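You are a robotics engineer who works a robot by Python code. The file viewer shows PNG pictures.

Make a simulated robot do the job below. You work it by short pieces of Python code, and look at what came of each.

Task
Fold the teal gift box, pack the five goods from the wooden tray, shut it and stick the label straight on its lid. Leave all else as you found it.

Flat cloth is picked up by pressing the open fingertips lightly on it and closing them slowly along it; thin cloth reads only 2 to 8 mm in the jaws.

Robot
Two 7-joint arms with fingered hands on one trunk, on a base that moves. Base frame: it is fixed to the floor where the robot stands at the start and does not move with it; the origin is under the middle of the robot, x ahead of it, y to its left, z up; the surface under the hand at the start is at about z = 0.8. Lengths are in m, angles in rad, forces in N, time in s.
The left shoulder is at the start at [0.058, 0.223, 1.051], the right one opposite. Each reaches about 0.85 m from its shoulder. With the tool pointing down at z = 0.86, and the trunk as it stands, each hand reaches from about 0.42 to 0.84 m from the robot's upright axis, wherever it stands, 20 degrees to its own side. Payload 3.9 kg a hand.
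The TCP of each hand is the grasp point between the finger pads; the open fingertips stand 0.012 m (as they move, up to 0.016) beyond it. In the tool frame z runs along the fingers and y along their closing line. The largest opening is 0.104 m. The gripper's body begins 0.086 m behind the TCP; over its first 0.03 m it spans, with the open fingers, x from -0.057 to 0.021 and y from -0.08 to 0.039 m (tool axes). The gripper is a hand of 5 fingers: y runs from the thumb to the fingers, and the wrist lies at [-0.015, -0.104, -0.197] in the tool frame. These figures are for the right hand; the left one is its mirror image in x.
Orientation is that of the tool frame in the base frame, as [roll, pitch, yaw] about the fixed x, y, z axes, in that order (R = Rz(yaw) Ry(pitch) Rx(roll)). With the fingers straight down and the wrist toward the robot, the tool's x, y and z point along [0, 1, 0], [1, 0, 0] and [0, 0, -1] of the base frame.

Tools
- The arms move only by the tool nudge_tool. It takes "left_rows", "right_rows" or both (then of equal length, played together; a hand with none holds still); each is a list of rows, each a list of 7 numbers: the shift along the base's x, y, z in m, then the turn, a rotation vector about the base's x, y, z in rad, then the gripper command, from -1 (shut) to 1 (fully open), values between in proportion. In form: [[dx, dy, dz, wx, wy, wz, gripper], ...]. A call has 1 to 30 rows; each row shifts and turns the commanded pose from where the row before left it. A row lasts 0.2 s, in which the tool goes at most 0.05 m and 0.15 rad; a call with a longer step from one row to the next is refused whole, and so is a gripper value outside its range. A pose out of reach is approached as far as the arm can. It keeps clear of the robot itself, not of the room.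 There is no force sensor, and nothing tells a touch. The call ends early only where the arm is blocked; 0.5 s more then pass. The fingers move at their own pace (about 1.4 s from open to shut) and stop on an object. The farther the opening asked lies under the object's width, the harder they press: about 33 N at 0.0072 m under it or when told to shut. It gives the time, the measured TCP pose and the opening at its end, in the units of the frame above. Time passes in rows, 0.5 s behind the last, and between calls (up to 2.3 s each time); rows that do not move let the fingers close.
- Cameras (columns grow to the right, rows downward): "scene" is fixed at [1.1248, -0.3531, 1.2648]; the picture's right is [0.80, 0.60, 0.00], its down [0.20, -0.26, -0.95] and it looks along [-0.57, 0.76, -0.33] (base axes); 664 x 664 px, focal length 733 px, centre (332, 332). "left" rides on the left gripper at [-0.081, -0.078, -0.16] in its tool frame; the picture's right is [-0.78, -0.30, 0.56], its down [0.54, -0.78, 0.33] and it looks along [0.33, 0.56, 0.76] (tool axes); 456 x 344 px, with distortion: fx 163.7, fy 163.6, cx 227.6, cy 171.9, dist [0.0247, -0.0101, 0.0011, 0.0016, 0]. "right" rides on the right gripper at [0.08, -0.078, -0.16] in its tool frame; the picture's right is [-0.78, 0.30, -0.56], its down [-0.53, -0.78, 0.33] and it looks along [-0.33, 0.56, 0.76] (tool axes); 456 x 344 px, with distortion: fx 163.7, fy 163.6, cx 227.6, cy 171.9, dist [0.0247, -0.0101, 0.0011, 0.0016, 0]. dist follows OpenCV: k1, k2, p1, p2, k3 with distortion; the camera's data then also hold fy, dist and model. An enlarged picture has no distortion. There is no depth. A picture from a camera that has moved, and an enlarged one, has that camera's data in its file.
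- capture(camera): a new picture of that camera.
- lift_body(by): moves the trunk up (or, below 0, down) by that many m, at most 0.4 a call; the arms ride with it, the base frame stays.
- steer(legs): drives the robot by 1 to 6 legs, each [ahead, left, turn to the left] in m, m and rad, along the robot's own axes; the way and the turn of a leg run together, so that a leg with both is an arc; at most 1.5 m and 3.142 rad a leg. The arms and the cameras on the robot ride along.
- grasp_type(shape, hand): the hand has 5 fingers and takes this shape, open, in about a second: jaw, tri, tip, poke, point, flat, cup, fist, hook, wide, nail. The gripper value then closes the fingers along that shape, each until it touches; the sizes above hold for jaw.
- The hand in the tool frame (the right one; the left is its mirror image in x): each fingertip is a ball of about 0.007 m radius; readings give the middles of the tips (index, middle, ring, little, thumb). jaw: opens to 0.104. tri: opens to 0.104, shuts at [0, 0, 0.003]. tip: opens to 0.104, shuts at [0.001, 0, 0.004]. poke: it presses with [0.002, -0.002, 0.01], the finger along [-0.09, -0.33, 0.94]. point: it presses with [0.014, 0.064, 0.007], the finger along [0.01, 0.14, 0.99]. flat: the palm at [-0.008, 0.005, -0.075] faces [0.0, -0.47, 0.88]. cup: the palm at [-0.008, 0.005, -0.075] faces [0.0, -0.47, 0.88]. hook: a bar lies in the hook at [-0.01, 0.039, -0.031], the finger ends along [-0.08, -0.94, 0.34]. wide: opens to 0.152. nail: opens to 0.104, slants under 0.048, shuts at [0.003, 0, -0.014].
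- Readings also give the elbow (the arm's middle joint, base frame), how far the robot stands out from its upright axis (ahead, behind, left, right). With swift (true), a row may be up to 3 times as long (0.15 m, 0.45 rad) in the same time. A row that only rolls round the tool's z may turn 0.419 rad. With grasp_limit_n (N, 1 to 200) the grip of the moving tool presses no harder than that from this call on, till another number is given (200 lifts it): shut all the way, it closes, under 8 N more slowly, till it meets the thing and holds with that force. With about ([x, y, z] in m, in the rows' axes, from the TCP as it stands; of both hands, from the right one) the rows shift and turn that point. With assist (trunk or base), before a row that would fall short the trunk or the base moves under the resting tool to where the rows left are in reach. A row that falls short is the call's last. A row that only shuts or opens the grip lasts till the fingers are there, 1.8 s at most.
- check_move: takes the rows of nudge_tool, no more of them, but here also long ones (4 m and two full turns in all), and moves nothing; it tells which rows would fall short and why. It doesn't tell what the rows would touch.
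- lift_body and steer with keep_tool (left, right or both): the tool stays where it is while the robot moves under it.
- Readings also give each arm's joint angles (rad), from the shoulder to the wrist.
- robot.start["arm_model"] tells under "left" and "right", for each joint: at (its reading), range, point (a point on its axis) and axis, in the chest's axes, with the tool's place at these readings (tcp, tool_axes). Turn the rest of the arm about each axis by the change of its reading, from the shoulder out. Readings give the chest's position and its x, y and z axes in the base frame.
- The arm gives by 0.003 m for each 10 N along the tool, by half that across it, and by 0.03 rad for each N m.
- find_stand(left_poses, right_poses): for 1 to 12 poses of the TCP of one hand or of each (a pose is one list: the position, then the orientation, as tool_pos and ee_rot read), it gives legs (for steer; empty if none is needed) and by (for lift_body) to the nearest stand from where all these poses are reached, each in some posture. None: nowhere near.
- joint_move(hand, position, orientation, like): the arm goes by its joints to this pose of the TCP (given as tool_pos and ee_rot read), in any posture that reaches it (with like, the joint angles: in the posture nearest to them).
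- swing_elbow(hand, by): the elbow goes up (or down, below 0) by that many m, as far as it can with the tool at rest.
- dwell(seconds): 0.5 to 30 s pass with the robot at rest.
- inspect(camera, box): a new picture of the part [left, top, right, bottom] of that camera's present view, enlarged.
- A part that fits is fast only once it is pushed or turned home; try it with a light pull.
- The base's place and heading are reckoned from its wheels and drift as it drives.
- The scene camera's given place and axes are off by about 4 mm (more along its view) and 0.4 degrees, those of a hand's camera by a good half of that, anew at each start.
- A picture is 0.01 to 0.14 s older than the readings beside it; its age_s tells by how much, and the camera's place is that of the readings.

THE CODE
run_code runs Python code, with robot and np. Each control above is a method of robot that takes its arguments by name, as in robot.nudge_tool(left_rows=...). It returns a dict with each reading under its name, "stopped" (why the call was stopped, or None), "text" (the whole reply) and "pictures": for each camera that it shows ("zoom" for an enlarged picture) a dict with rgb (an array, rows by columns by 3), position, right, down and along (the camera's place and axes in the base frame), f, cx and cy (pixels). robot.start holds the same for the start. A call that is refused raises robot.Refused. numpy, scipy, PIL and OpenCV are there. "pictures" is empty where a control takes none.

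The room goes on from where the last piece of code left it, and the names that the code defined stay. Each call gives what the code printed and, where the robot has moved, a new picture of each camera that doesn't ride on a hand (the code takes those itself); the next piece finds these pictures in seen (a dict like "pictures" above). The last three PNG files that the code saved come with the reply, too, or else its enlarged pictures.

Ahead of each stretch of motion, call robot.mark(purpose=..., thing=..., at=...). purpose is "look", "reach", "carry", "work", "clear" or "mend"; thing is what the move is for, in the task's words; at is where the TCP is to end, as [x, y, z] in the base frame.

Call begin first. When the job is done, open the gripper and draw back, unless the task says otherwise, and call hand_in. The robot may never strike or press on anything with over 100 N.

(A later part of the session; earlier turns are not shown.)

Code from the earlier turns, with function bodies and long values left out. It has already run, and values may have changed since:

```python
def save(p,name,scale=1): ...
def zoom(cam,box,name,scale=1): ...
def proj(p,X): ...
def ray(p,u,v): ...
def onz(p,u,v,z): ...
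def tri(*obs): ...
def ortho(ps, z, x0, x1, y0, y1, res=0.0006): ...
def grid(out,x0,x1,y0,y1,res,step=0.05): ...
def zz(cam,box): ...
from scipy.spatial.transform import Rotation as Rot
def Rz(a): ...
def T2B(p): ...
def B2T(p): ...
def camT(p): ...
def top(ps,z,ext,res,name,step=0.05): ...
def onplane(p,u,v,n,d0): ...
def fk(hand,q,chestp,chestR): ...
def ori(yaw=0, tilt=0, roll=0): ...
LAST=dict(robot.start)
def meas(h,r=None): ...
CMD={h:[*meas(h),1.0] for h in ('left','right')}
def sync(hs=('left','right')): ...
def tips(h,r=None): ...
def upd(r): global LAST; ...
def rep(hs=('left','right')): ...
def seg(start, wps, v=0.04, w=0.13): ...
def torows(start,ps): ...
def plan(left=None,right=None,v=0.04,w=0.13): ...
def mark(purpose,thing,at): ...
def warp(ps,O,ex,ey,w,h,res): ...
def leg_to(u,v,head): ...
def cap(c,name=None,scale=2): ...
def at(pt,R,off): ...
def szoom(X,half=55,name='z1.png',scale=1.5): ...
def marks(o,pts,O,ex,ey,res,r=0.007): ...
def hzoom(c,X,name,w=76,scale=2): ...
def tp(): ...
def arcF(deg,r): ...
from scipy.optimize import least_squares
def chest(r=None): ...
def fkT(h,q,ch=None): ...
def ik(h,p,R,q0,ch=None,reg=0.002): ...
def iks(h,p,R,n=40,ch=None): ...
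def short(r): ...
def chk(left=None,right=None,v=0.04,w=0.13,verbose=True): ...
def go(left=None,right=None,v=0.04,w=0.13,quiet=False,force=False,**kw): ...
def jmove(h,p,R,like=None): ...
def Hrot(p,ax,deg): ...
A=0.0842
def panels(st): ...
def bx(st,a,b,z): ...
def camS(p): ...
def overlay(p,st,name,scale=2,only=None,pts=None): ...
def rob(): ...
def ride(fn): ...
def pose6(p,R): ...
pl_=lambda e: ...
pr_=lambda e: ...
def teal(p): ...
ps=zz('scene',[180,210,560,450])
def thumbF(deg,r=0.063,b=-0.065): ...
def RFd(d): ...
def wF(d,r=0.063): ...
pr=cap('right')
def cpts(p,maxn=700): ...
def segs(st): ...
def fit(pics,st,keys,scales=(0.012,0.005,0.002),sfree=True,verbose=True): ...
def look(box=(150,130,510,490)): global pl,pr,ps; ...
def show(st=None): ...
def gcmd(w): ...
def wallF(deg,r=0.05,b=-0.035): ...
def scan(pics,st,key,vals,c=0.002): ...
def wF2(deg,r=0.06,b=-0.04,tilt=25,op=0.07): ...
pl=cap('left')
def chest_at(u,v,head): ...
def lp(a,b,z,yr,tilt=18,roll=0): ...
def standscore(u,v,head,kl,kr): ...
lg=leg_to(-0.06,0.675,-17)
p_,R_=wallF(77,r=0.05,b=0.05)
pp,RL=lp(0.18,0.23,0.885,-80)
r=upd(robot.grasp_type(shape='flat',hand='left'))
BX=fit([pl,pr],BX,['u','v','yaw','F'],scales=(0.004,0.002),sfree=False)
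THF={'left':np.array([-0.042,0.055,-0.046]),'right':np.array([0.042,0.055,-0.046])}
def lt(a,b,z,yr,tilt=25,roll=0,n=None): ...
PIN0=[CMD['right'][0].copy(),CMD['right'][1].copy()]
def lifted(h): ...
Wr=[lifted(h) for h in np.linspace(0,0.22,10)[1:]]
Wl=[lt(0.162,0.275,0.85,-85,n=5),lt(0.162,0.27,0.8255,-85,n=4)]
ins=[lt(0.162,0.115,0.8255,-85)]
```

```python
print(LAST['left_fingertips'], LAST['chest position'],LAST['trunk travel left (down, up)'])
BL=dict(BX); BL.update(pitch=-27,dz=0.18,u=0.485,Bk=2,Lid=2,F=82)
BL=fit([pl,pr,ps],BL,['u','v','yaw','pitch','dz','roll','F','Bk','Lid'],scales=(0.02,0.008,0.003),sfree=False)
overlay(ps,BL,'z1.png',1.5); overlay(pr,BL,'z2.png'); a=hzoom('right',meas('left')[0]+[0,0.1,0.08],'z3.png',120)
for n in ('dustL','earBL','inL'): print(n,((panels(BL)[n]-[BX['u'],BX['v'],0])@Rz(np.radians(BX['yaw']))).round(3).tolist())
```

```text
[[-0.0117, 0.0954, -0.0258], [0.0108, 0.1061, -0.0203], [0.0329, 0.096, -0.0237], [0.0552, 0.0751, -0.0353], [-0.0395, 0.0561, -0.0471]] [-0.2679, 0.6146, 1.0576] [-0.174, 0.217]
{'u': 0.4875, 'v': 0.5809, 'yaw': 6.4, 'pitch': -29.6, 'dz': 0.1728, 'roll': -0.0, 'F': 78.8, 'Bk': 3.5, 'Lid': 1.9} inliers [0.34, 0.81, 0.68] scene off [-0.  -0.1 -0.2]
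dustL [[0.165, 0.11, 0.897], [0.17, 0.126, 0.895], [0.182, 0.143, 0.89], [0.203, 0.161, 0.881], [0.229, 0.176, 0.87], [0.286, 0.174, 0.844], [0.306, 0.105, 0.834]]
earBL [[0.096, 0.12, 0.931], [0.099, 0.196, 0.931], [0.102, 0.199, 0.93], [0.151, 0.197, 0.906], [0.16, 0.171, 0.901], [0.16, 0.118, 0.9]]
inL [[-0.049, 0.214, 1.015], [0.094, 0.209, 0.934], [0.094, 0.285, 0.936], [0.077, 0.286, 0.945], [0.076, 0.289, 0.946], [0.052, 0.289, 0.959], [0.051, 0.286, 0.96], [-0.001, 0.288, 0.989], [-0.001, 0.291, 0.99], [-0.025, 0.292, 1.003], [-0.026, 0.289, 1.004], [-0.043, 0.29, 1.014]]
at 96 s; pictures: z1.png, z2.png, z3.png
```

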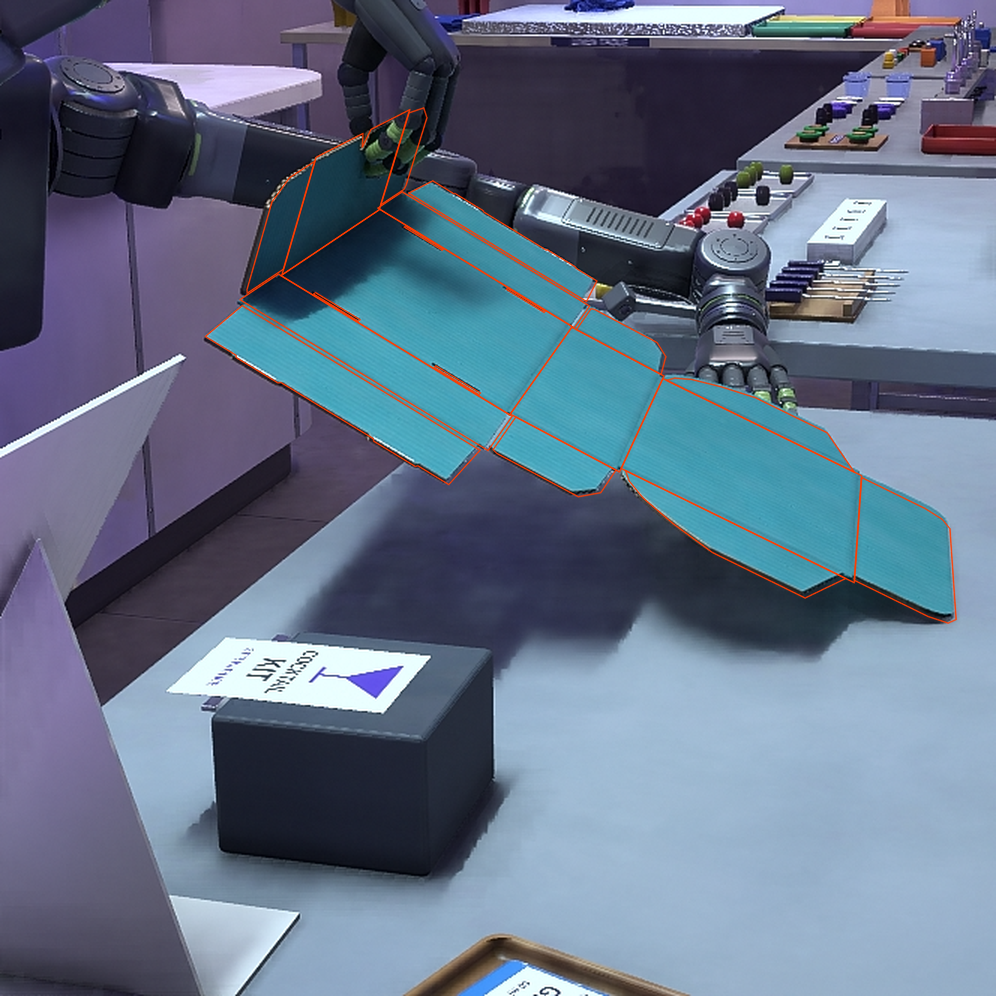

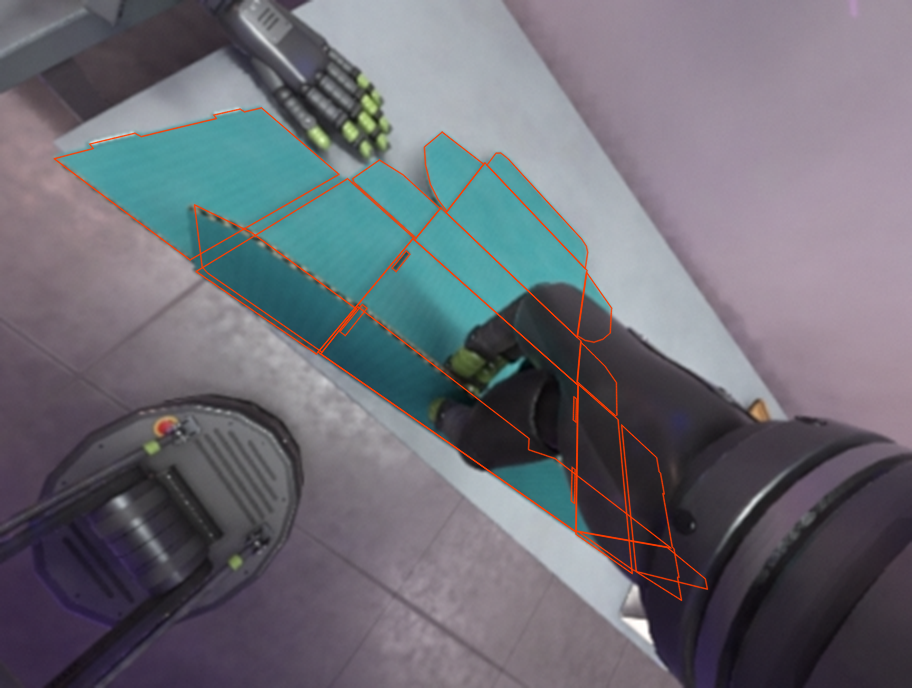

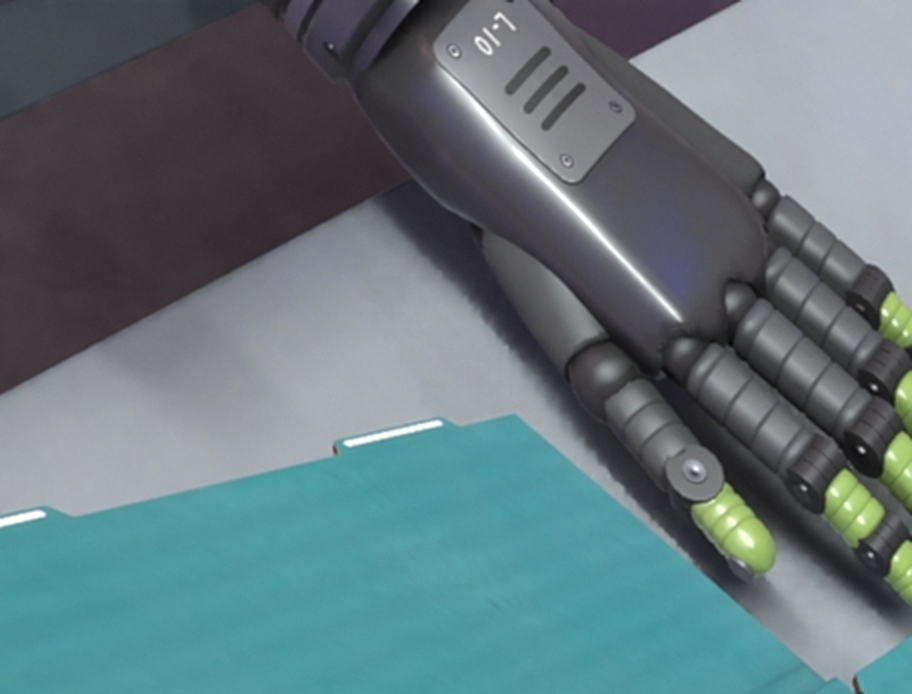

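```python
BX0=dict(BX)
Wr=[]
for h in np.linspace(0.22,0.0,9)[1:]:
    beta=13+(34-13)*h/0.22; b_=np.radians(beta); ax=Rz(np.radians(BX0['yaw']))@np.array([0,1,0.])
    Rr_=Rot.from_rotvec(ax*b_).as_matrix(); c0=bx(BX0,-A,0.05,0.802); c1=bx(BX0,-A+0.168*(1-np.cos(b_))*h/0.22+0.004,0.05,0.802+h+0.001)
    Wr.append((c1+Rr_@(PIN0[0]-c0),Rr_@PIN0[1],-1,1))
BX.update(u=0.476,v=0.581,yaw=6.6)
THF['left']=np.array([-0.040,0.056,-0.047])
ins=[lt(0.16,0.22,0.8195,-85,n=2),lt(0.16,0.112,0.8195,-85,n=4)]
mark('reach','lid of the gift box',ins[-1][0])
go(left=ins); print(tips('left').round(3))
mark('carry','teal gift box',Wr[-1][0])
go(right=Wr)
BL.update(pitch=-13,dz=0.02,u=0.476,v=0.581,Bk=0,Lid=0)
BL=fit(look(),BL,['u','v','yaw','pitch','dz','roll','F','Bk','Lid'],scales=(0.015,0.006,0.003),sfree=False); show(BL)
```

```text
t 97.6 stopped: None
left pos [0.6517 0.7513 0.7573] err mm [-3.4  2.4  4.1] rot err [-0.002  0.001 -0.005] w 0.0962 elbow [0.34 1.01 0.95] q [ 1.29  0.76 -1.18  0.85  2.38 -1.03 -1.46]
[[0.655 0.675 0.821]
 [0.68  0.668 0.821]
 [0.699 0.682 0.819]
 [0.716 0.71  0.821]
 [0.619 0.713 0.824]]
t 99.6 stopped: None
right pos [0.3845 0.6219 0.8534] err mm [-1.2  0.2  0.4] rot err [-0.001 -0.    -0.   ] w 0.0029 elbow [0.22 0.28 1.05] q [ 1.76  0.26 -1.58  1.98  0.97 -1.34  1.3 ]
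{'u': 0.435, 'v': 0.6371, 'yaw': 18.0, 'pitch': -23.4, 'dz': 0.0672, 'roll': 15.7, 'F': 47.4, 'Bk': 6.3, 'Lid': 14.2} inliers [0.44, 0.46, 0.11] scene off [-0.  0.  0.]
at 100 s; pictures: scene, z1.png, z2.png, z3.png
```

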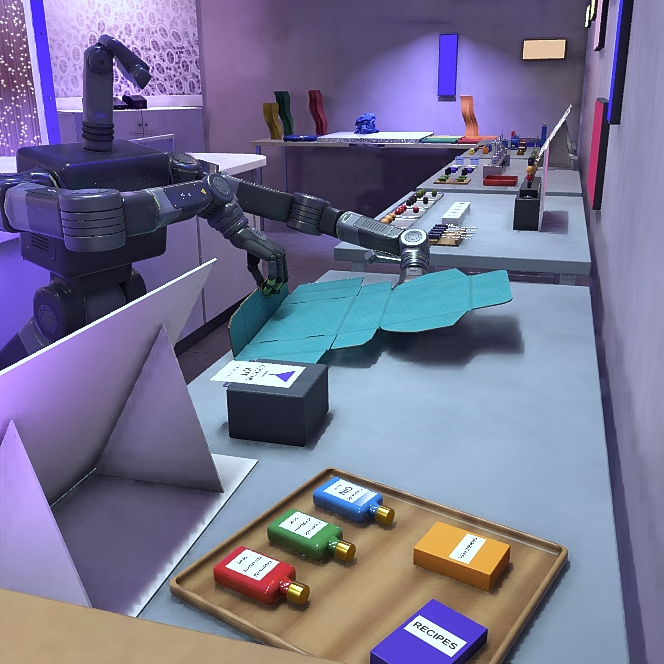

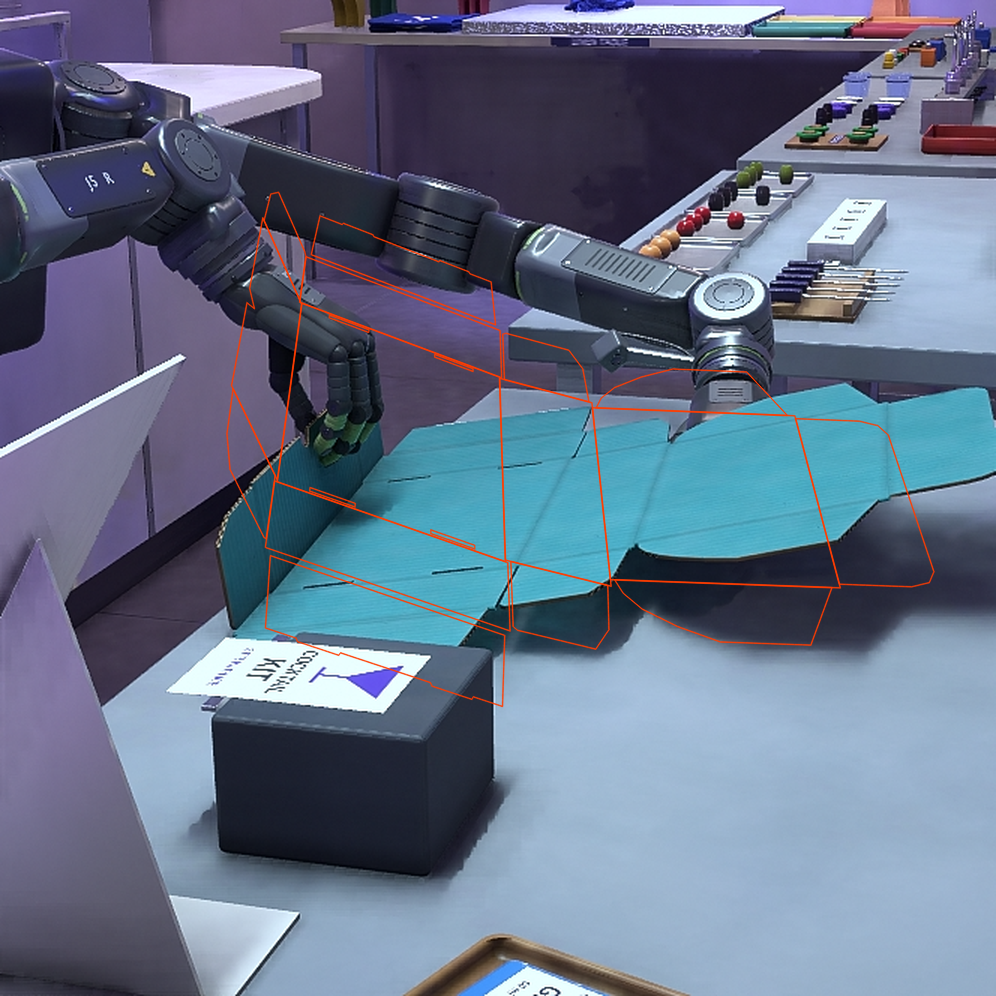

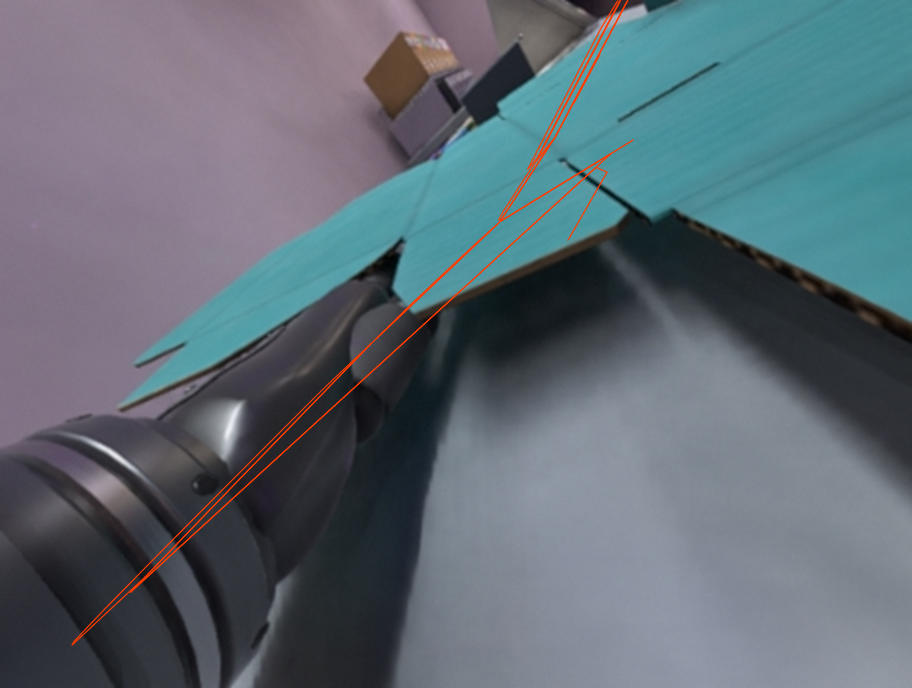

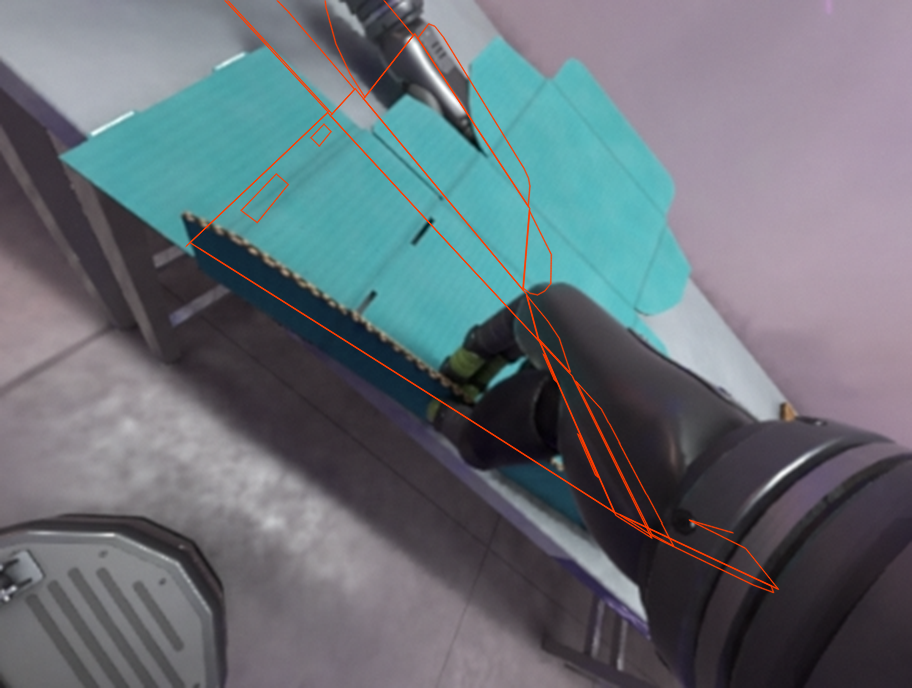

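```python
BL=dict(u=0.478,v=0.581,yaw=6.6,pitch=12,dz=0.019,roll=0,F=97,Bk=0,Lid=0)
BL=fit([pl,pr,ps],BL,['u','v','yaw','pitch','dz','roll','F','Bk','Lid'],scales=(0.008,0.004,0.002),sfree=False); show(BL)
print(panels(BL)['base'].round(3))
```

```text
{'u': 0.4818, 'v': 0.584, 'yaw': 6.7, 'pitch': 5.2, 'dz': 0.0071, 'roll': 0.2, 'F': 88.2, 'Bk': 18.4, 'Lid': -10.1} inliers [0.31, 0.58, 0.47] scene off [ 0.1 -0.  -0.1]
[[0.414 0.446 0.801]
 [0.58  0.465 0.816]
 [0.55  0.722 0.817]
 [0.383 0.703 0.802]]
at 100 s; pictures: z1.png, z2.png, z3.png
```

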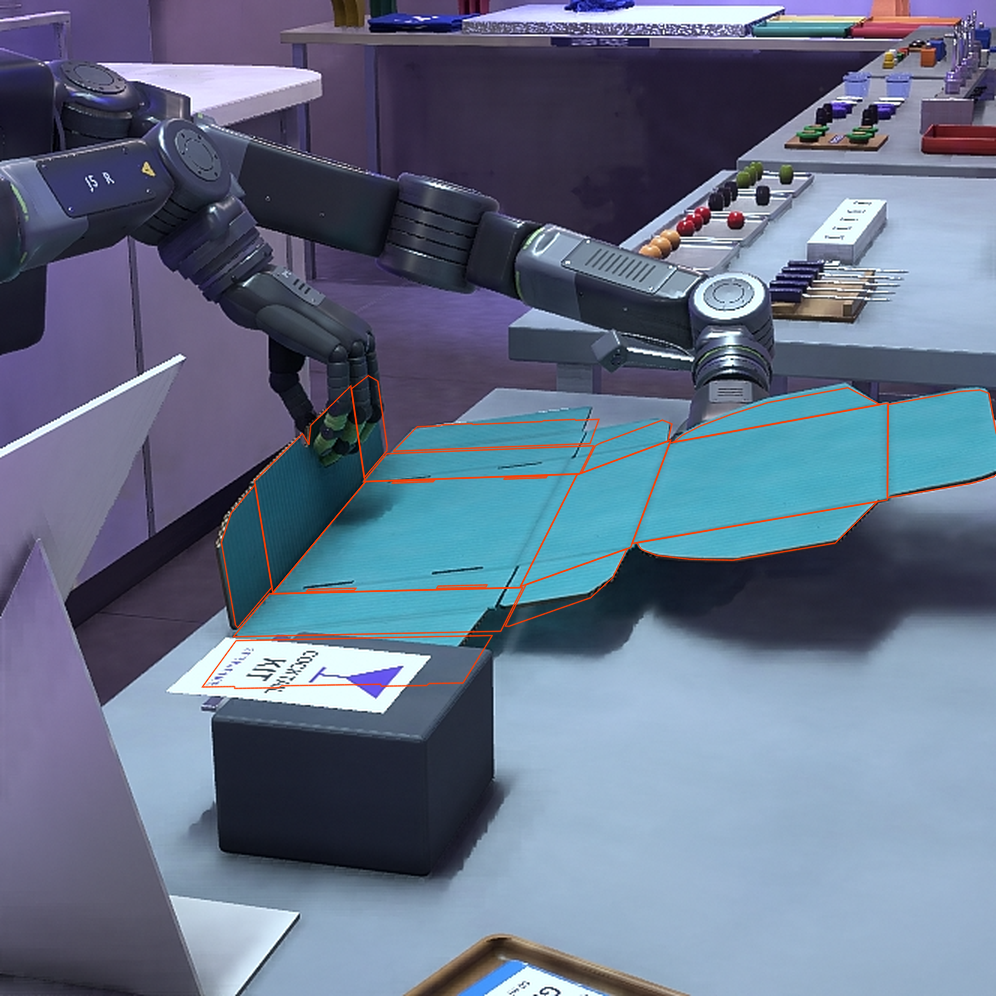

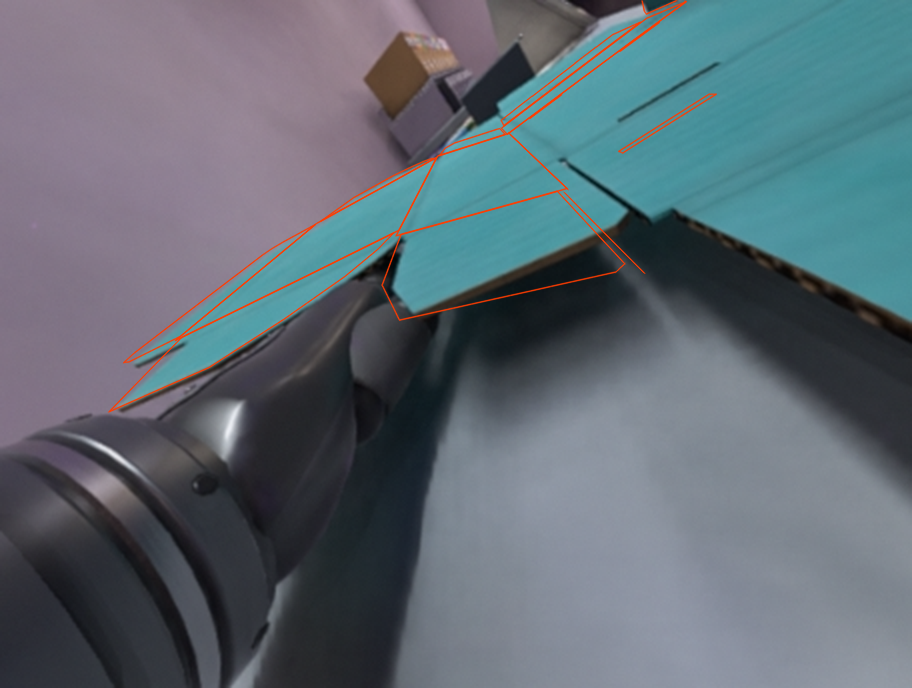

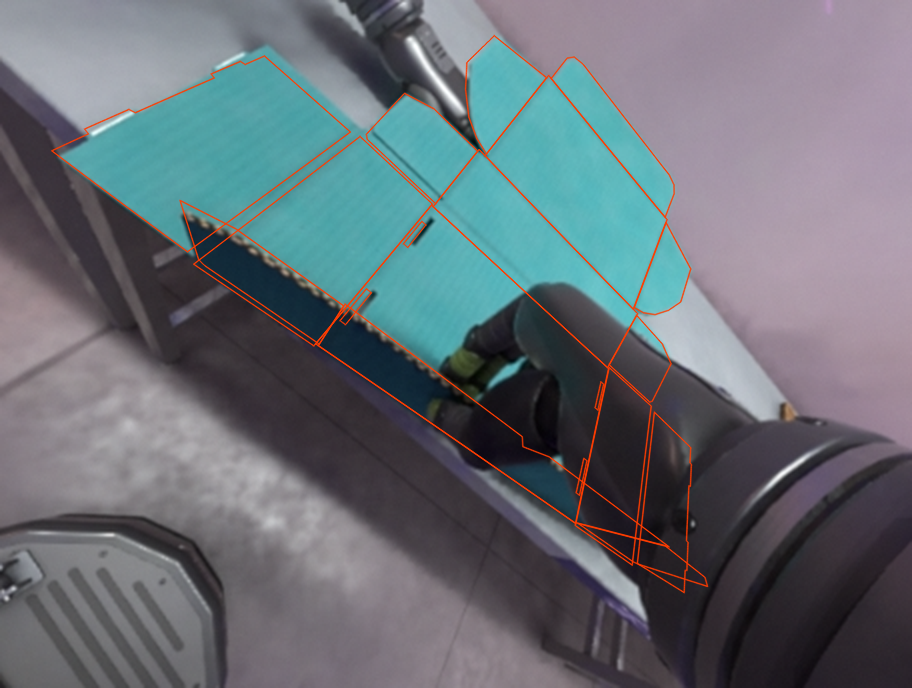

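```python
BX.update(u=0.481,v=0.583,yaw=6.7)
RR=ori(BX['yaw'],0); pR=bx(BX,-0.065,0.05,0.8095)
mark('work','floor of the gift box',pR)
go(right=[(bx(BX,-0.08,0.05,0.853),RR,gcmd(0.04),3),(bx(BX,-0.065,0.05,0.845),RR,gcmd(0.094),4),(pR+[0,0,0.012],RR,None,3),(pR,RR,None,3)]); print(tips('right').round(4)); print(tips('left').round(4))
BX.update(Bk=33,F=78,Lid=0); look()
BX['Bk']=scan([pr,ps],BX,'Bk',np.arange(15,50,1.))
BX=fit([pl,pr,ps],BX,['u','v','yaw','F','Bk','Lid','DL'],scales=(0.006,0.003,0.002),sfree=False); show()
```

```text
t 102.8 stopped: None
right pos [0.4115 0.6256 0.8187] err mm [0.9 0.5 9.2] rot err [ 0.003 -0.035  0.004] w 0.0926 elbow [0.23 0.3  1.03] q [ 1.69  0.21 -1.65  1.89  0.83 -1.33  1.38]
[[0.4639 0.6388 0.8173]
 [0.4662 0.6214 0.8179]
 [0.4683 0.6037 0.8211]
 [0.4655 0.5905 0.8367]
 [0.3575 0.6199 0.8145]]
[[0.6559 0.6761 0.8192]
 [0.6801 0.6698 0.8193]
 [0.6996 0.6846 0.8181]
 [0.7167 0.7124 0.8197]
 [0.619  0.7144 0.823 ]]
Bk [(22.0, 28), (23.0, 42)] all 22.0
{'u': 0.4945, 'v': 0.5886, 'yaw': 7.0, 'F': 73.2, 'Bk': 29.1, 'Lid': -11.5, 'DL': 6.5} inliers [0.49, 0.39, 0.37] scene off [ 0.  -0.  -0.2]
at 103 s; pictures: scene, z1.png, z2.png, z3.png
```

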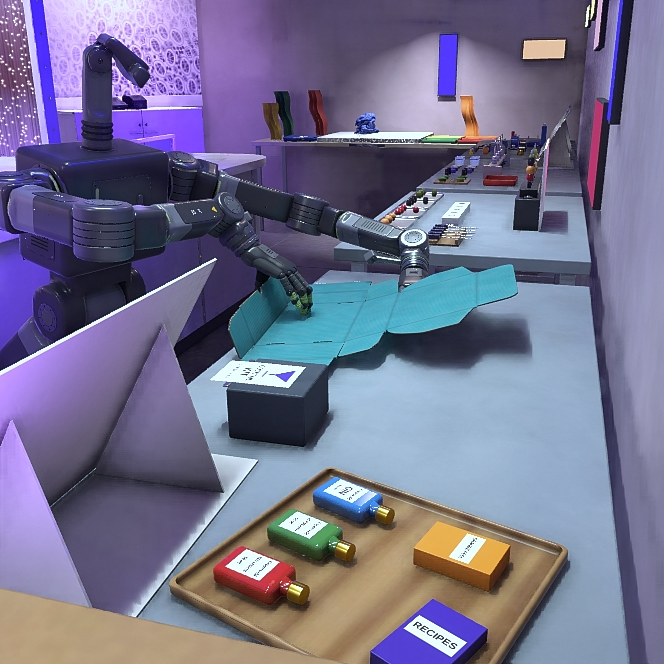

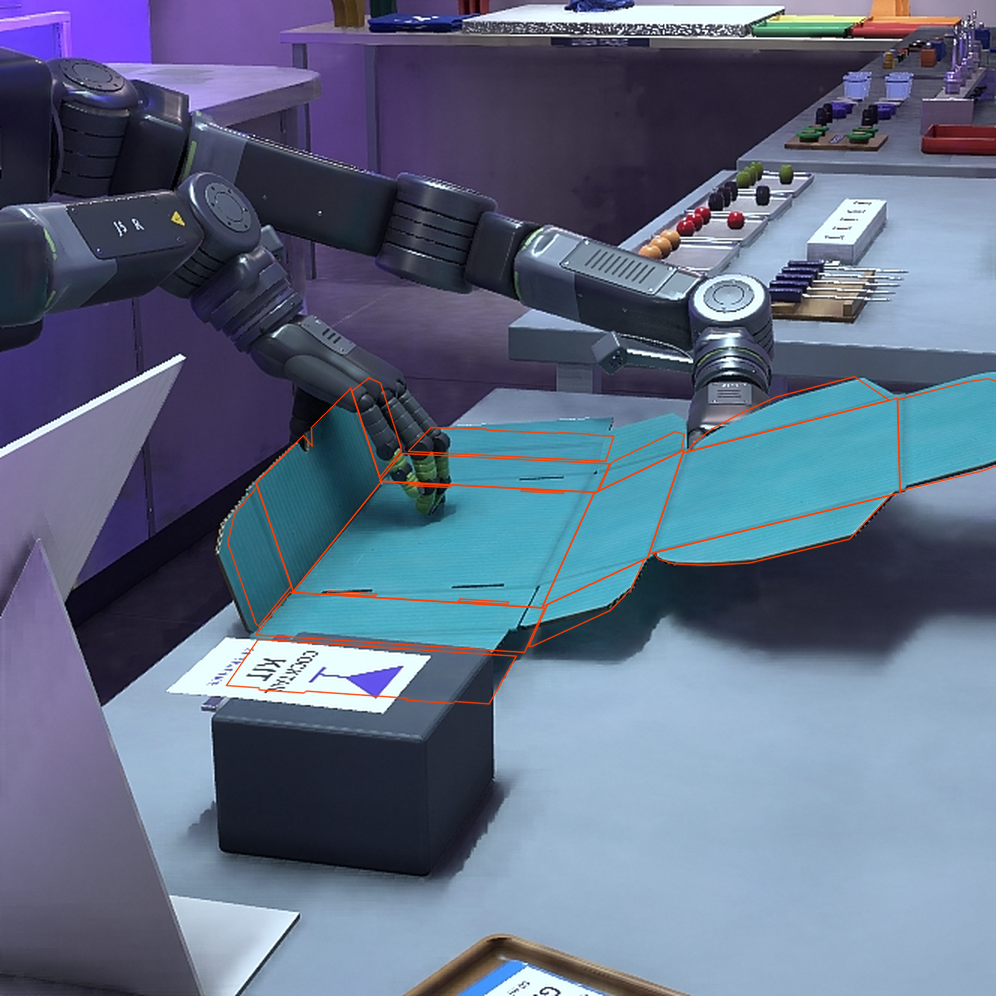

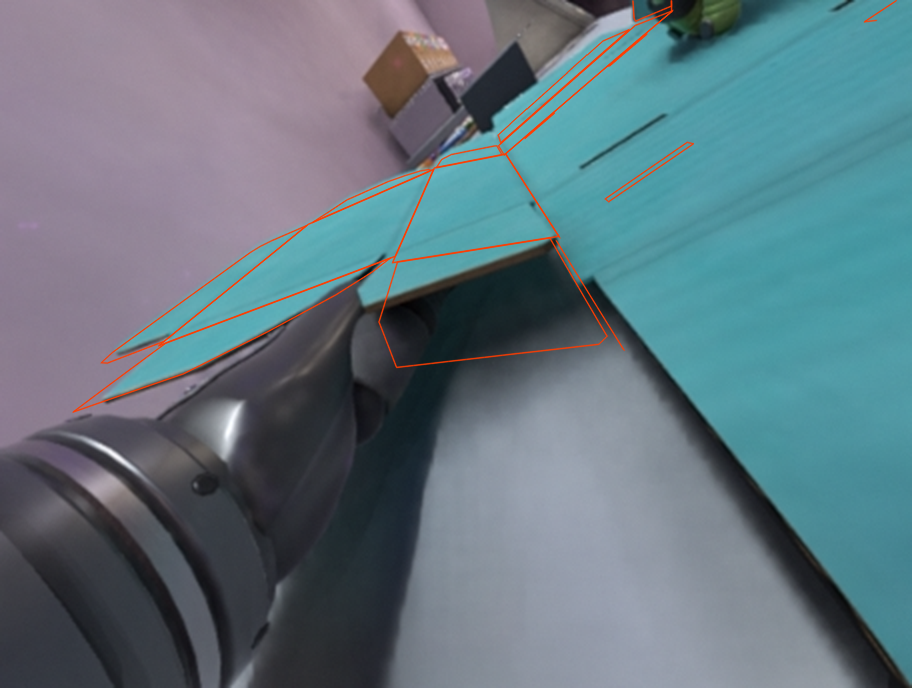

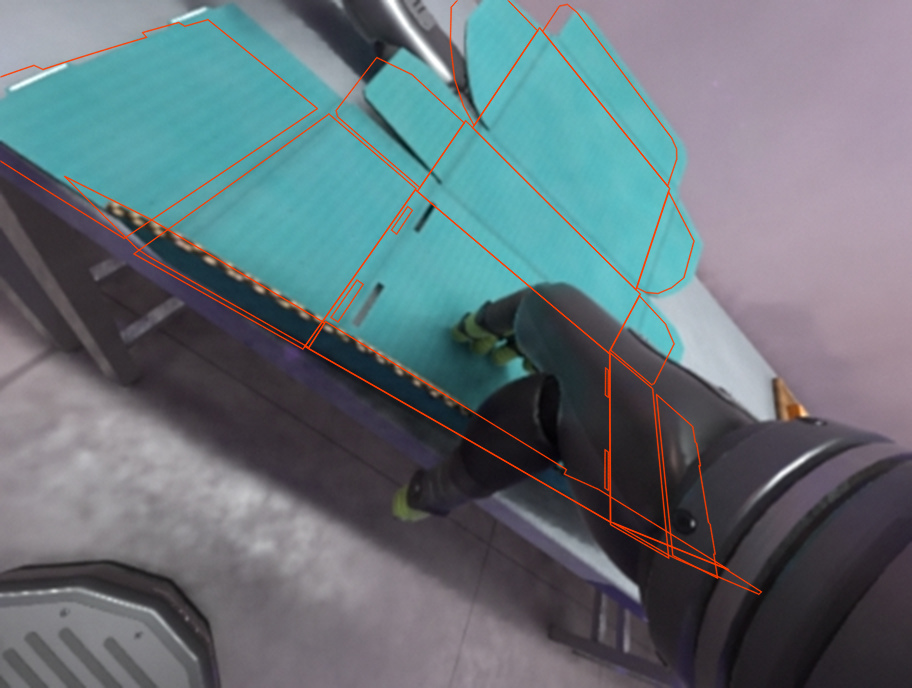

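```python
def ptfit(obs,st,keys):
    # obs: (picture, px, py, scale, panel, vertex index or weights)
    def model(s,pn,i):
        P_=panels(s)[pn]; return P_[list(np.atleast_1d(i))].mean(0)
    sc=np.array([0.01 if k in('u','v','dz') else 2.0 for k in keys]); x0=np.array([st.get(k,0.) for k in keys])
    def f(x):
        s={**st,**dict(zip(keys,x0+x*sc))}; out=[]
        for p,a,b,k,pn,i in obs:
            o,d=ray(camS(p),a/k,b/k); e=model(s,pn,i)-o; out.append((e-d*(e@d))*1000)
        return np.r_[np.concatenate(out),x*0.02]
    x=least_squares(f,np.zeros(len(keys)),loss='soft_l1').x; s={**st,**dict(zip(keys,x0+x*sc))}
    print({k:round(float(s[k]),4 if k in('u','v','dz') else 1) for k in keys},'res mm',np.linalg.norm(f(x)[:-len(keys)].reshape(-1,3),axis=1).round(1)); return s
obs=[(pr,432,206,2,'slotL1',[1,2]),(pr,416,231,2,'slotL1',[0,3]),(pr,382,285,2,'slotL-1',[0,3]),(pr,357,324,2,'slotL-1',[1,2]),(pl,582,167,2,'slotL1',[1,2]),(pl,665,116,2,'slotL1',[0,3]),
(ps,323,592,1.5,'slotR-1',[1,2]),(ps,372,591,1.5,'slotR-1',[0,3]),(ps,453,587,1.5,'slotR1',[0,3]),(ps,504,584,1.5,'slotR1',[1,2]),(ps,657,553,1.5,'lid',0),(pr,488,130,2,'lid',1),(ps,901,491,1.5,'lid',3),(ps,899,397,1.5,'lid',2)]
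BL=ptfit(obs,{**BX,'pitch':5,'dz':0.007,'Bk':17,'Lid':0},['u','v','yaw','pitch','dz','roll','Bk','Lid'])
BL=fit([pl,pr,ps],BL,['F','DL','eBL'],scales=(0.01,0.004,0.002),sfree=False); show(BL); print(panels(BL)['base'].round(3))
s=szoom(bx(BX,-0.06,0.05,0.86),name='z2.png')
```

```text
{'u': 0.4962, 'v': 0.5772, 'yaw': 6.6, 'pitch': 5.2, 'dz': 0.0098, 'roll': -0.2, 'Bk': 13.7, 'Lid': -1.3} res mm [0.6 0.7 1.2 1.6 0.4 1.1 0.6 0.8 1.  1.6 1.6 0.9 4.6 5.6]
{'F': 77.3, 'DL': 0.6, 'eBL': 7.6} inliers [0.53, 0.64, 0.45] scene off [ 0.  -0.  -0.1]
[[0.428 0.439 0.804]
 [0.594 0.458 0.82 ]
 [0.565 0.716 0.819]
 [0.398 0.696 0.803]]
at 103 s; pictures: z1.png, z3.png, z2.png
```

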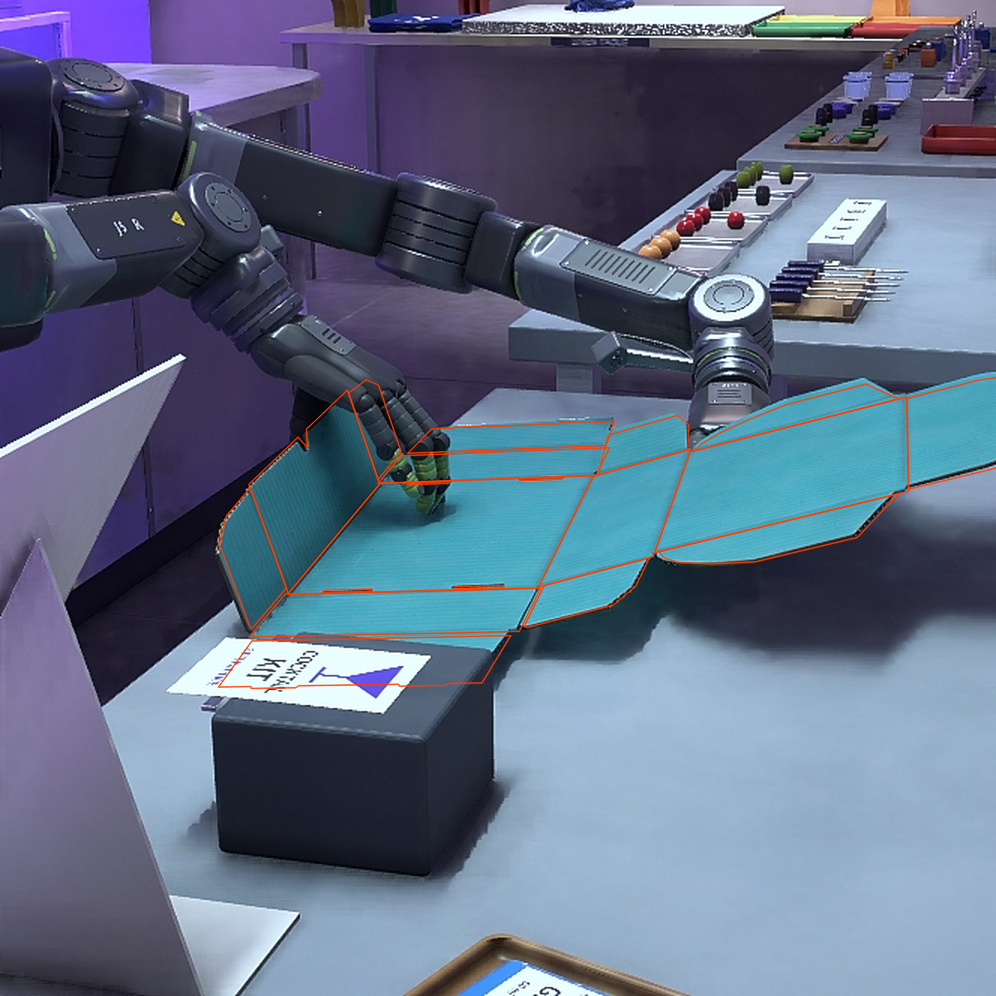

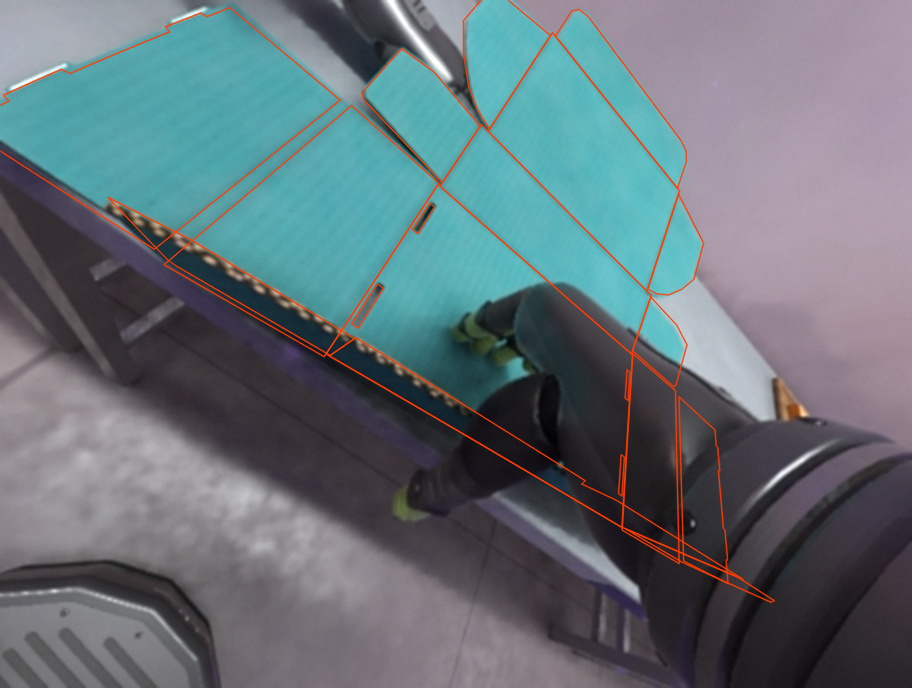

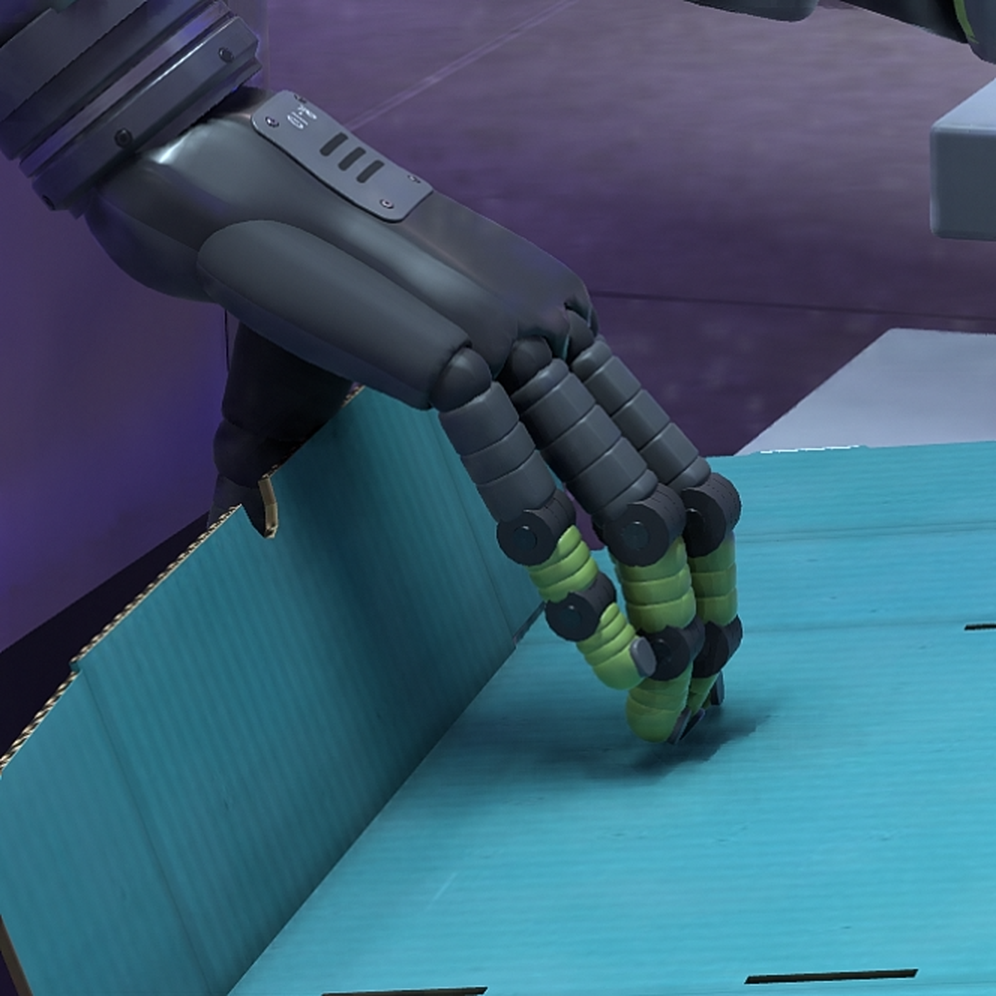

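```python
BX.update(u=0.4965,v=0.5772,yaw=6.6,Lid=0,DL=0)
def lB(phi,r=0.075,b=0.103,yr=None,tilt=None):
    a=np.radians(phi); yr=(-85-12*np.clip((phi-25)/40,0,1)+5*np.clip((phi-100)/30,0,1)) if yr is None else yr
    tilt=25-8*np.clip((phi-60)/70,0,1) if tilt is None else tilt
    return lt(A+r*np.cos(a),b,0.800+r*np.sin(a),yr,tilt,n=1)
Wl=[lB(22,0.066,0.112)]+[lB(d) for d in (29,37,46,55,64,73,82,90)]
chk(Wl+[lB(d) for d in (100,110,120,132)])
mark('work','back wall and lid of the gift box',Wl[-1][0])
go(left=Wl,right=[(None,None,None,5),(CMD['right'][0]+[0,0,-0.002],None,None,2)]); print(tips('left').round(4)); print(tips('right').round(4))
BX.update(Bk=97,F=77); look((150,60,510,420))
BX=fit([pl,pr,ps],BX,['u','v','yaw','F','Bk','Lid'],scales=(0.01,0.004,0.002),sfree=False); show()
```

```text
13 rows; every row is in reach
t 105.3 stopped: None
left pos [0.6086 0.726  0.8156] err mm [0.1 2.3 4.9] rot err [-0.003  0.007  0.006] w 0.0 elbow [0.35 1.02 0.98] q [ 1.4   0.8  -1.23  1.02  2.31 -1.15 -1.34]
right pos [0.4109 0.6249 0.8126] err mm [ 0.3 -0.1  5.1] rot err [ 0.001 -0.027  0.002] w 0.0954 elbow [0.23 0.3  1.03] q [ 1.68  0.21 -1.66  1.89  0.83 -1.33  1.38]
[[0.5978 0.6456 0.8776]
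 [0.6197 0.635  0.8737]
 [0.6418 0.6456 0.873 ]
 [0.6642 0.6693 0.8758]
 [0.5631 0.6926 0.8834]]
[[0.4657 0.6374 0.8099]
 [0.4656 0.6206 0.8114]
 [0.4686 0.603  0.8142]
 [0.4691 0.5889 0.8306]
 [0.3548 0.6178 0.8081]]
{'u': 0.4949, 'v': 0.5766, 'yaw': 6.9, 'F': 78.1, 'Bk': 100.7, 'Lid': 0.3} inliers [0.72, 0.61, 0.56] scene off [-0.1 -0.1 -0.1]
at 105 s; pictures: scene, z1.png, z2.png, z3.png
```

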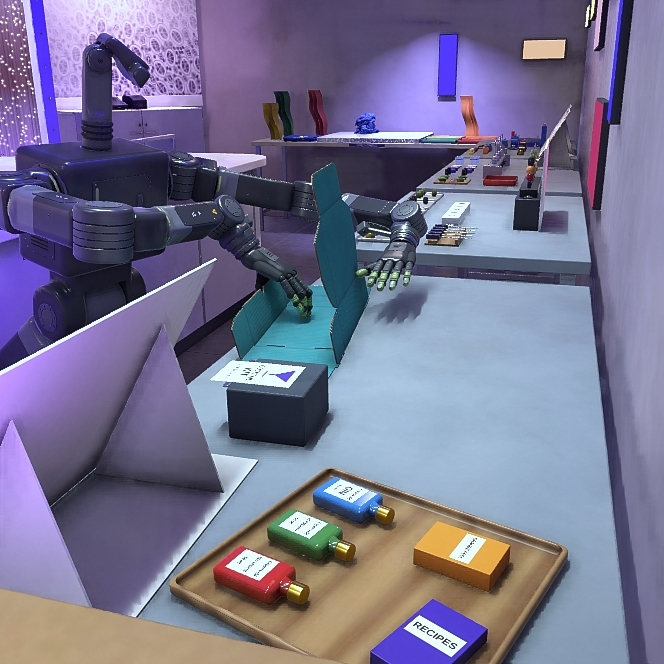

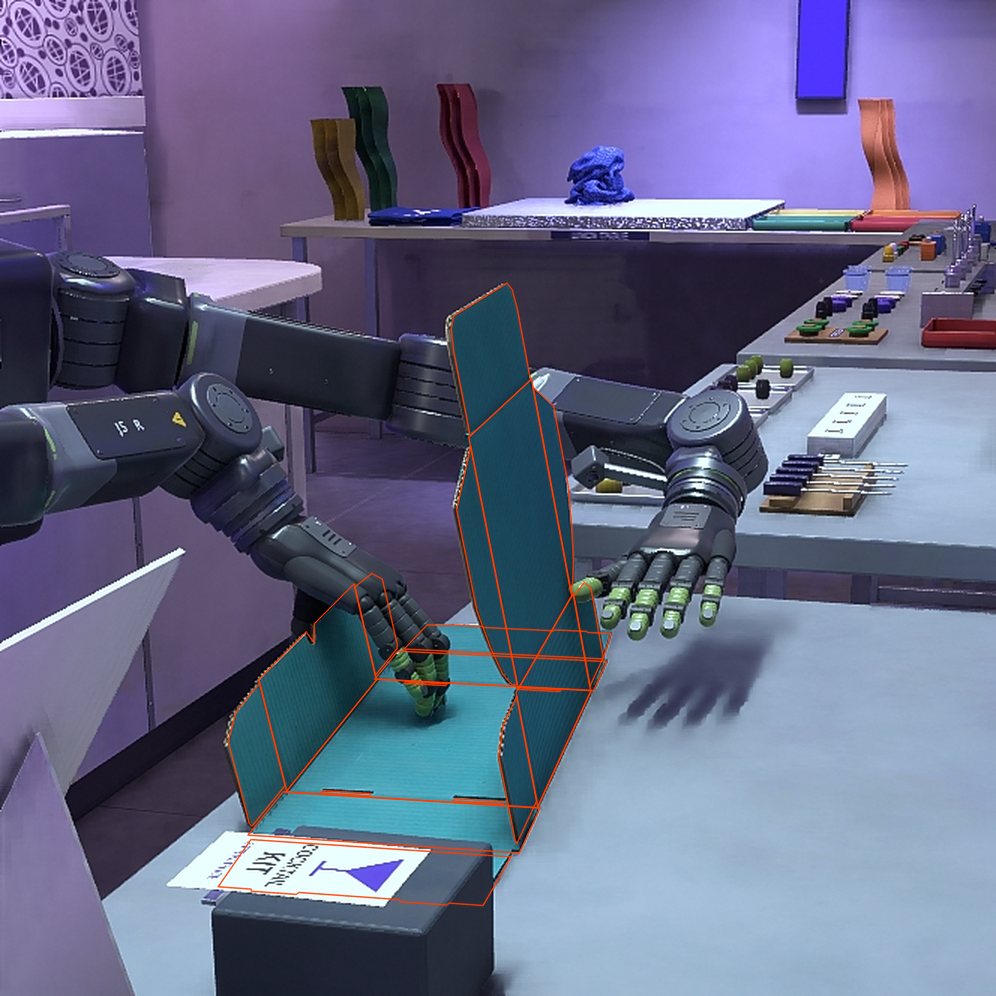

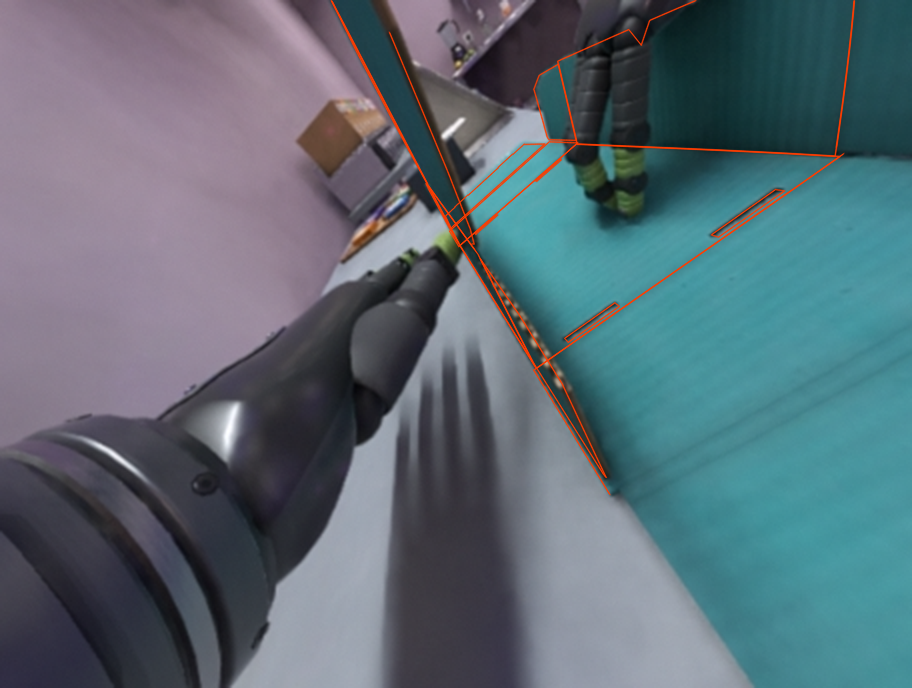

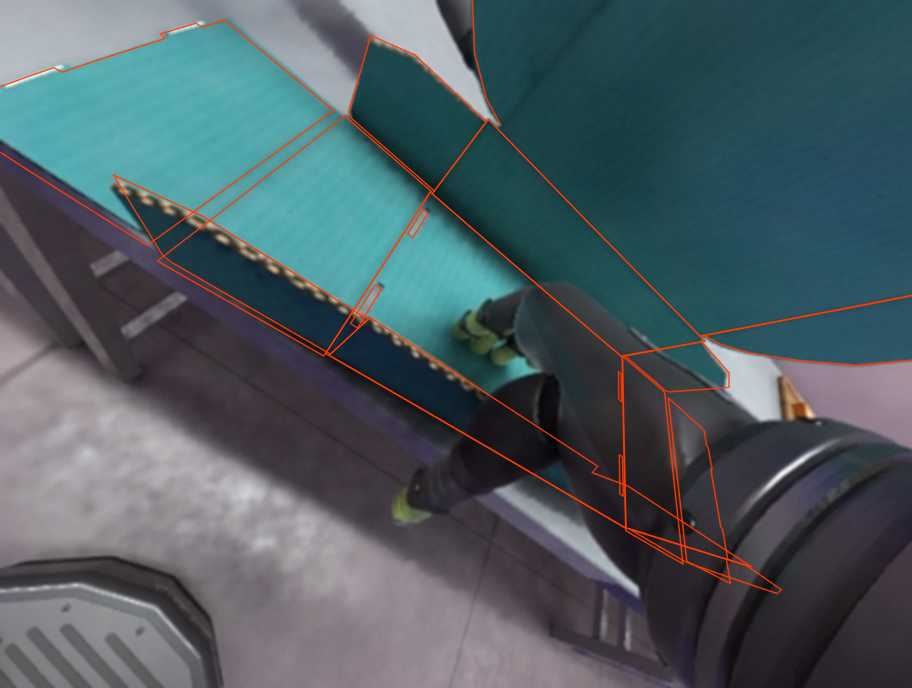

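```python
BX.update(Lid=0)
Wl=[lB(d,0.073) for d in (99,108,116,123,129,133)]
mark('work','back wall and lid of the gift box',Wl[-1][0])
go(left=Wl); rep(['right']); print(tips('left').round(4))
BX.update(Bk=136,F=77); look((150,100,510,460))
BX=fit([pl,pr,ps],BX,['u','v','yaw','F','Bk','Lid'],scales=(0.008,0.004,0.002),sfree=False); show()
```

```text
t 107.1 stopped: None
left pos [0.5518 0.73   0.7966] err mm [-1.3  3.9  4.5] rot err [-0.02   0.007  0.001] w 0.0 elbow [0.31 1.07 0.98] q [ 1.33  0.99 -1.27  1.43  2.19 -0.9  -1.1 ]
t 107.1 stopped: None
right pos [0.4111 0.6254 0.8131] err mm [0.5 0.3 5.6] rot err [ 0.001 -0.029  0.002] w 0.0956 elbow [0.22 0.31 1.03] q [ 1.68  0.21 -1.66  1.89  0.83 -1.32  1.38]
[[0.5485 0.6452 0.8533]
 [0.5713 0.6368 0.8487]
 [0.5924 0.6493 0.8486]
 [0.6126 0.6746 0.853 ]
 [0.5176 0.6871 0.8601]]
{'u': 0.4961, 'v': 0.5774, 'yaw': 6.9, 'F': 75.8, 'Bk': 138.2, 'Lid': -0.4} inliers [0.49, 0.55, 0.5] scene off [ 0. -0. -0.]
at 107 s; pictures: scene, z1.png, z2.png, z3.png
```

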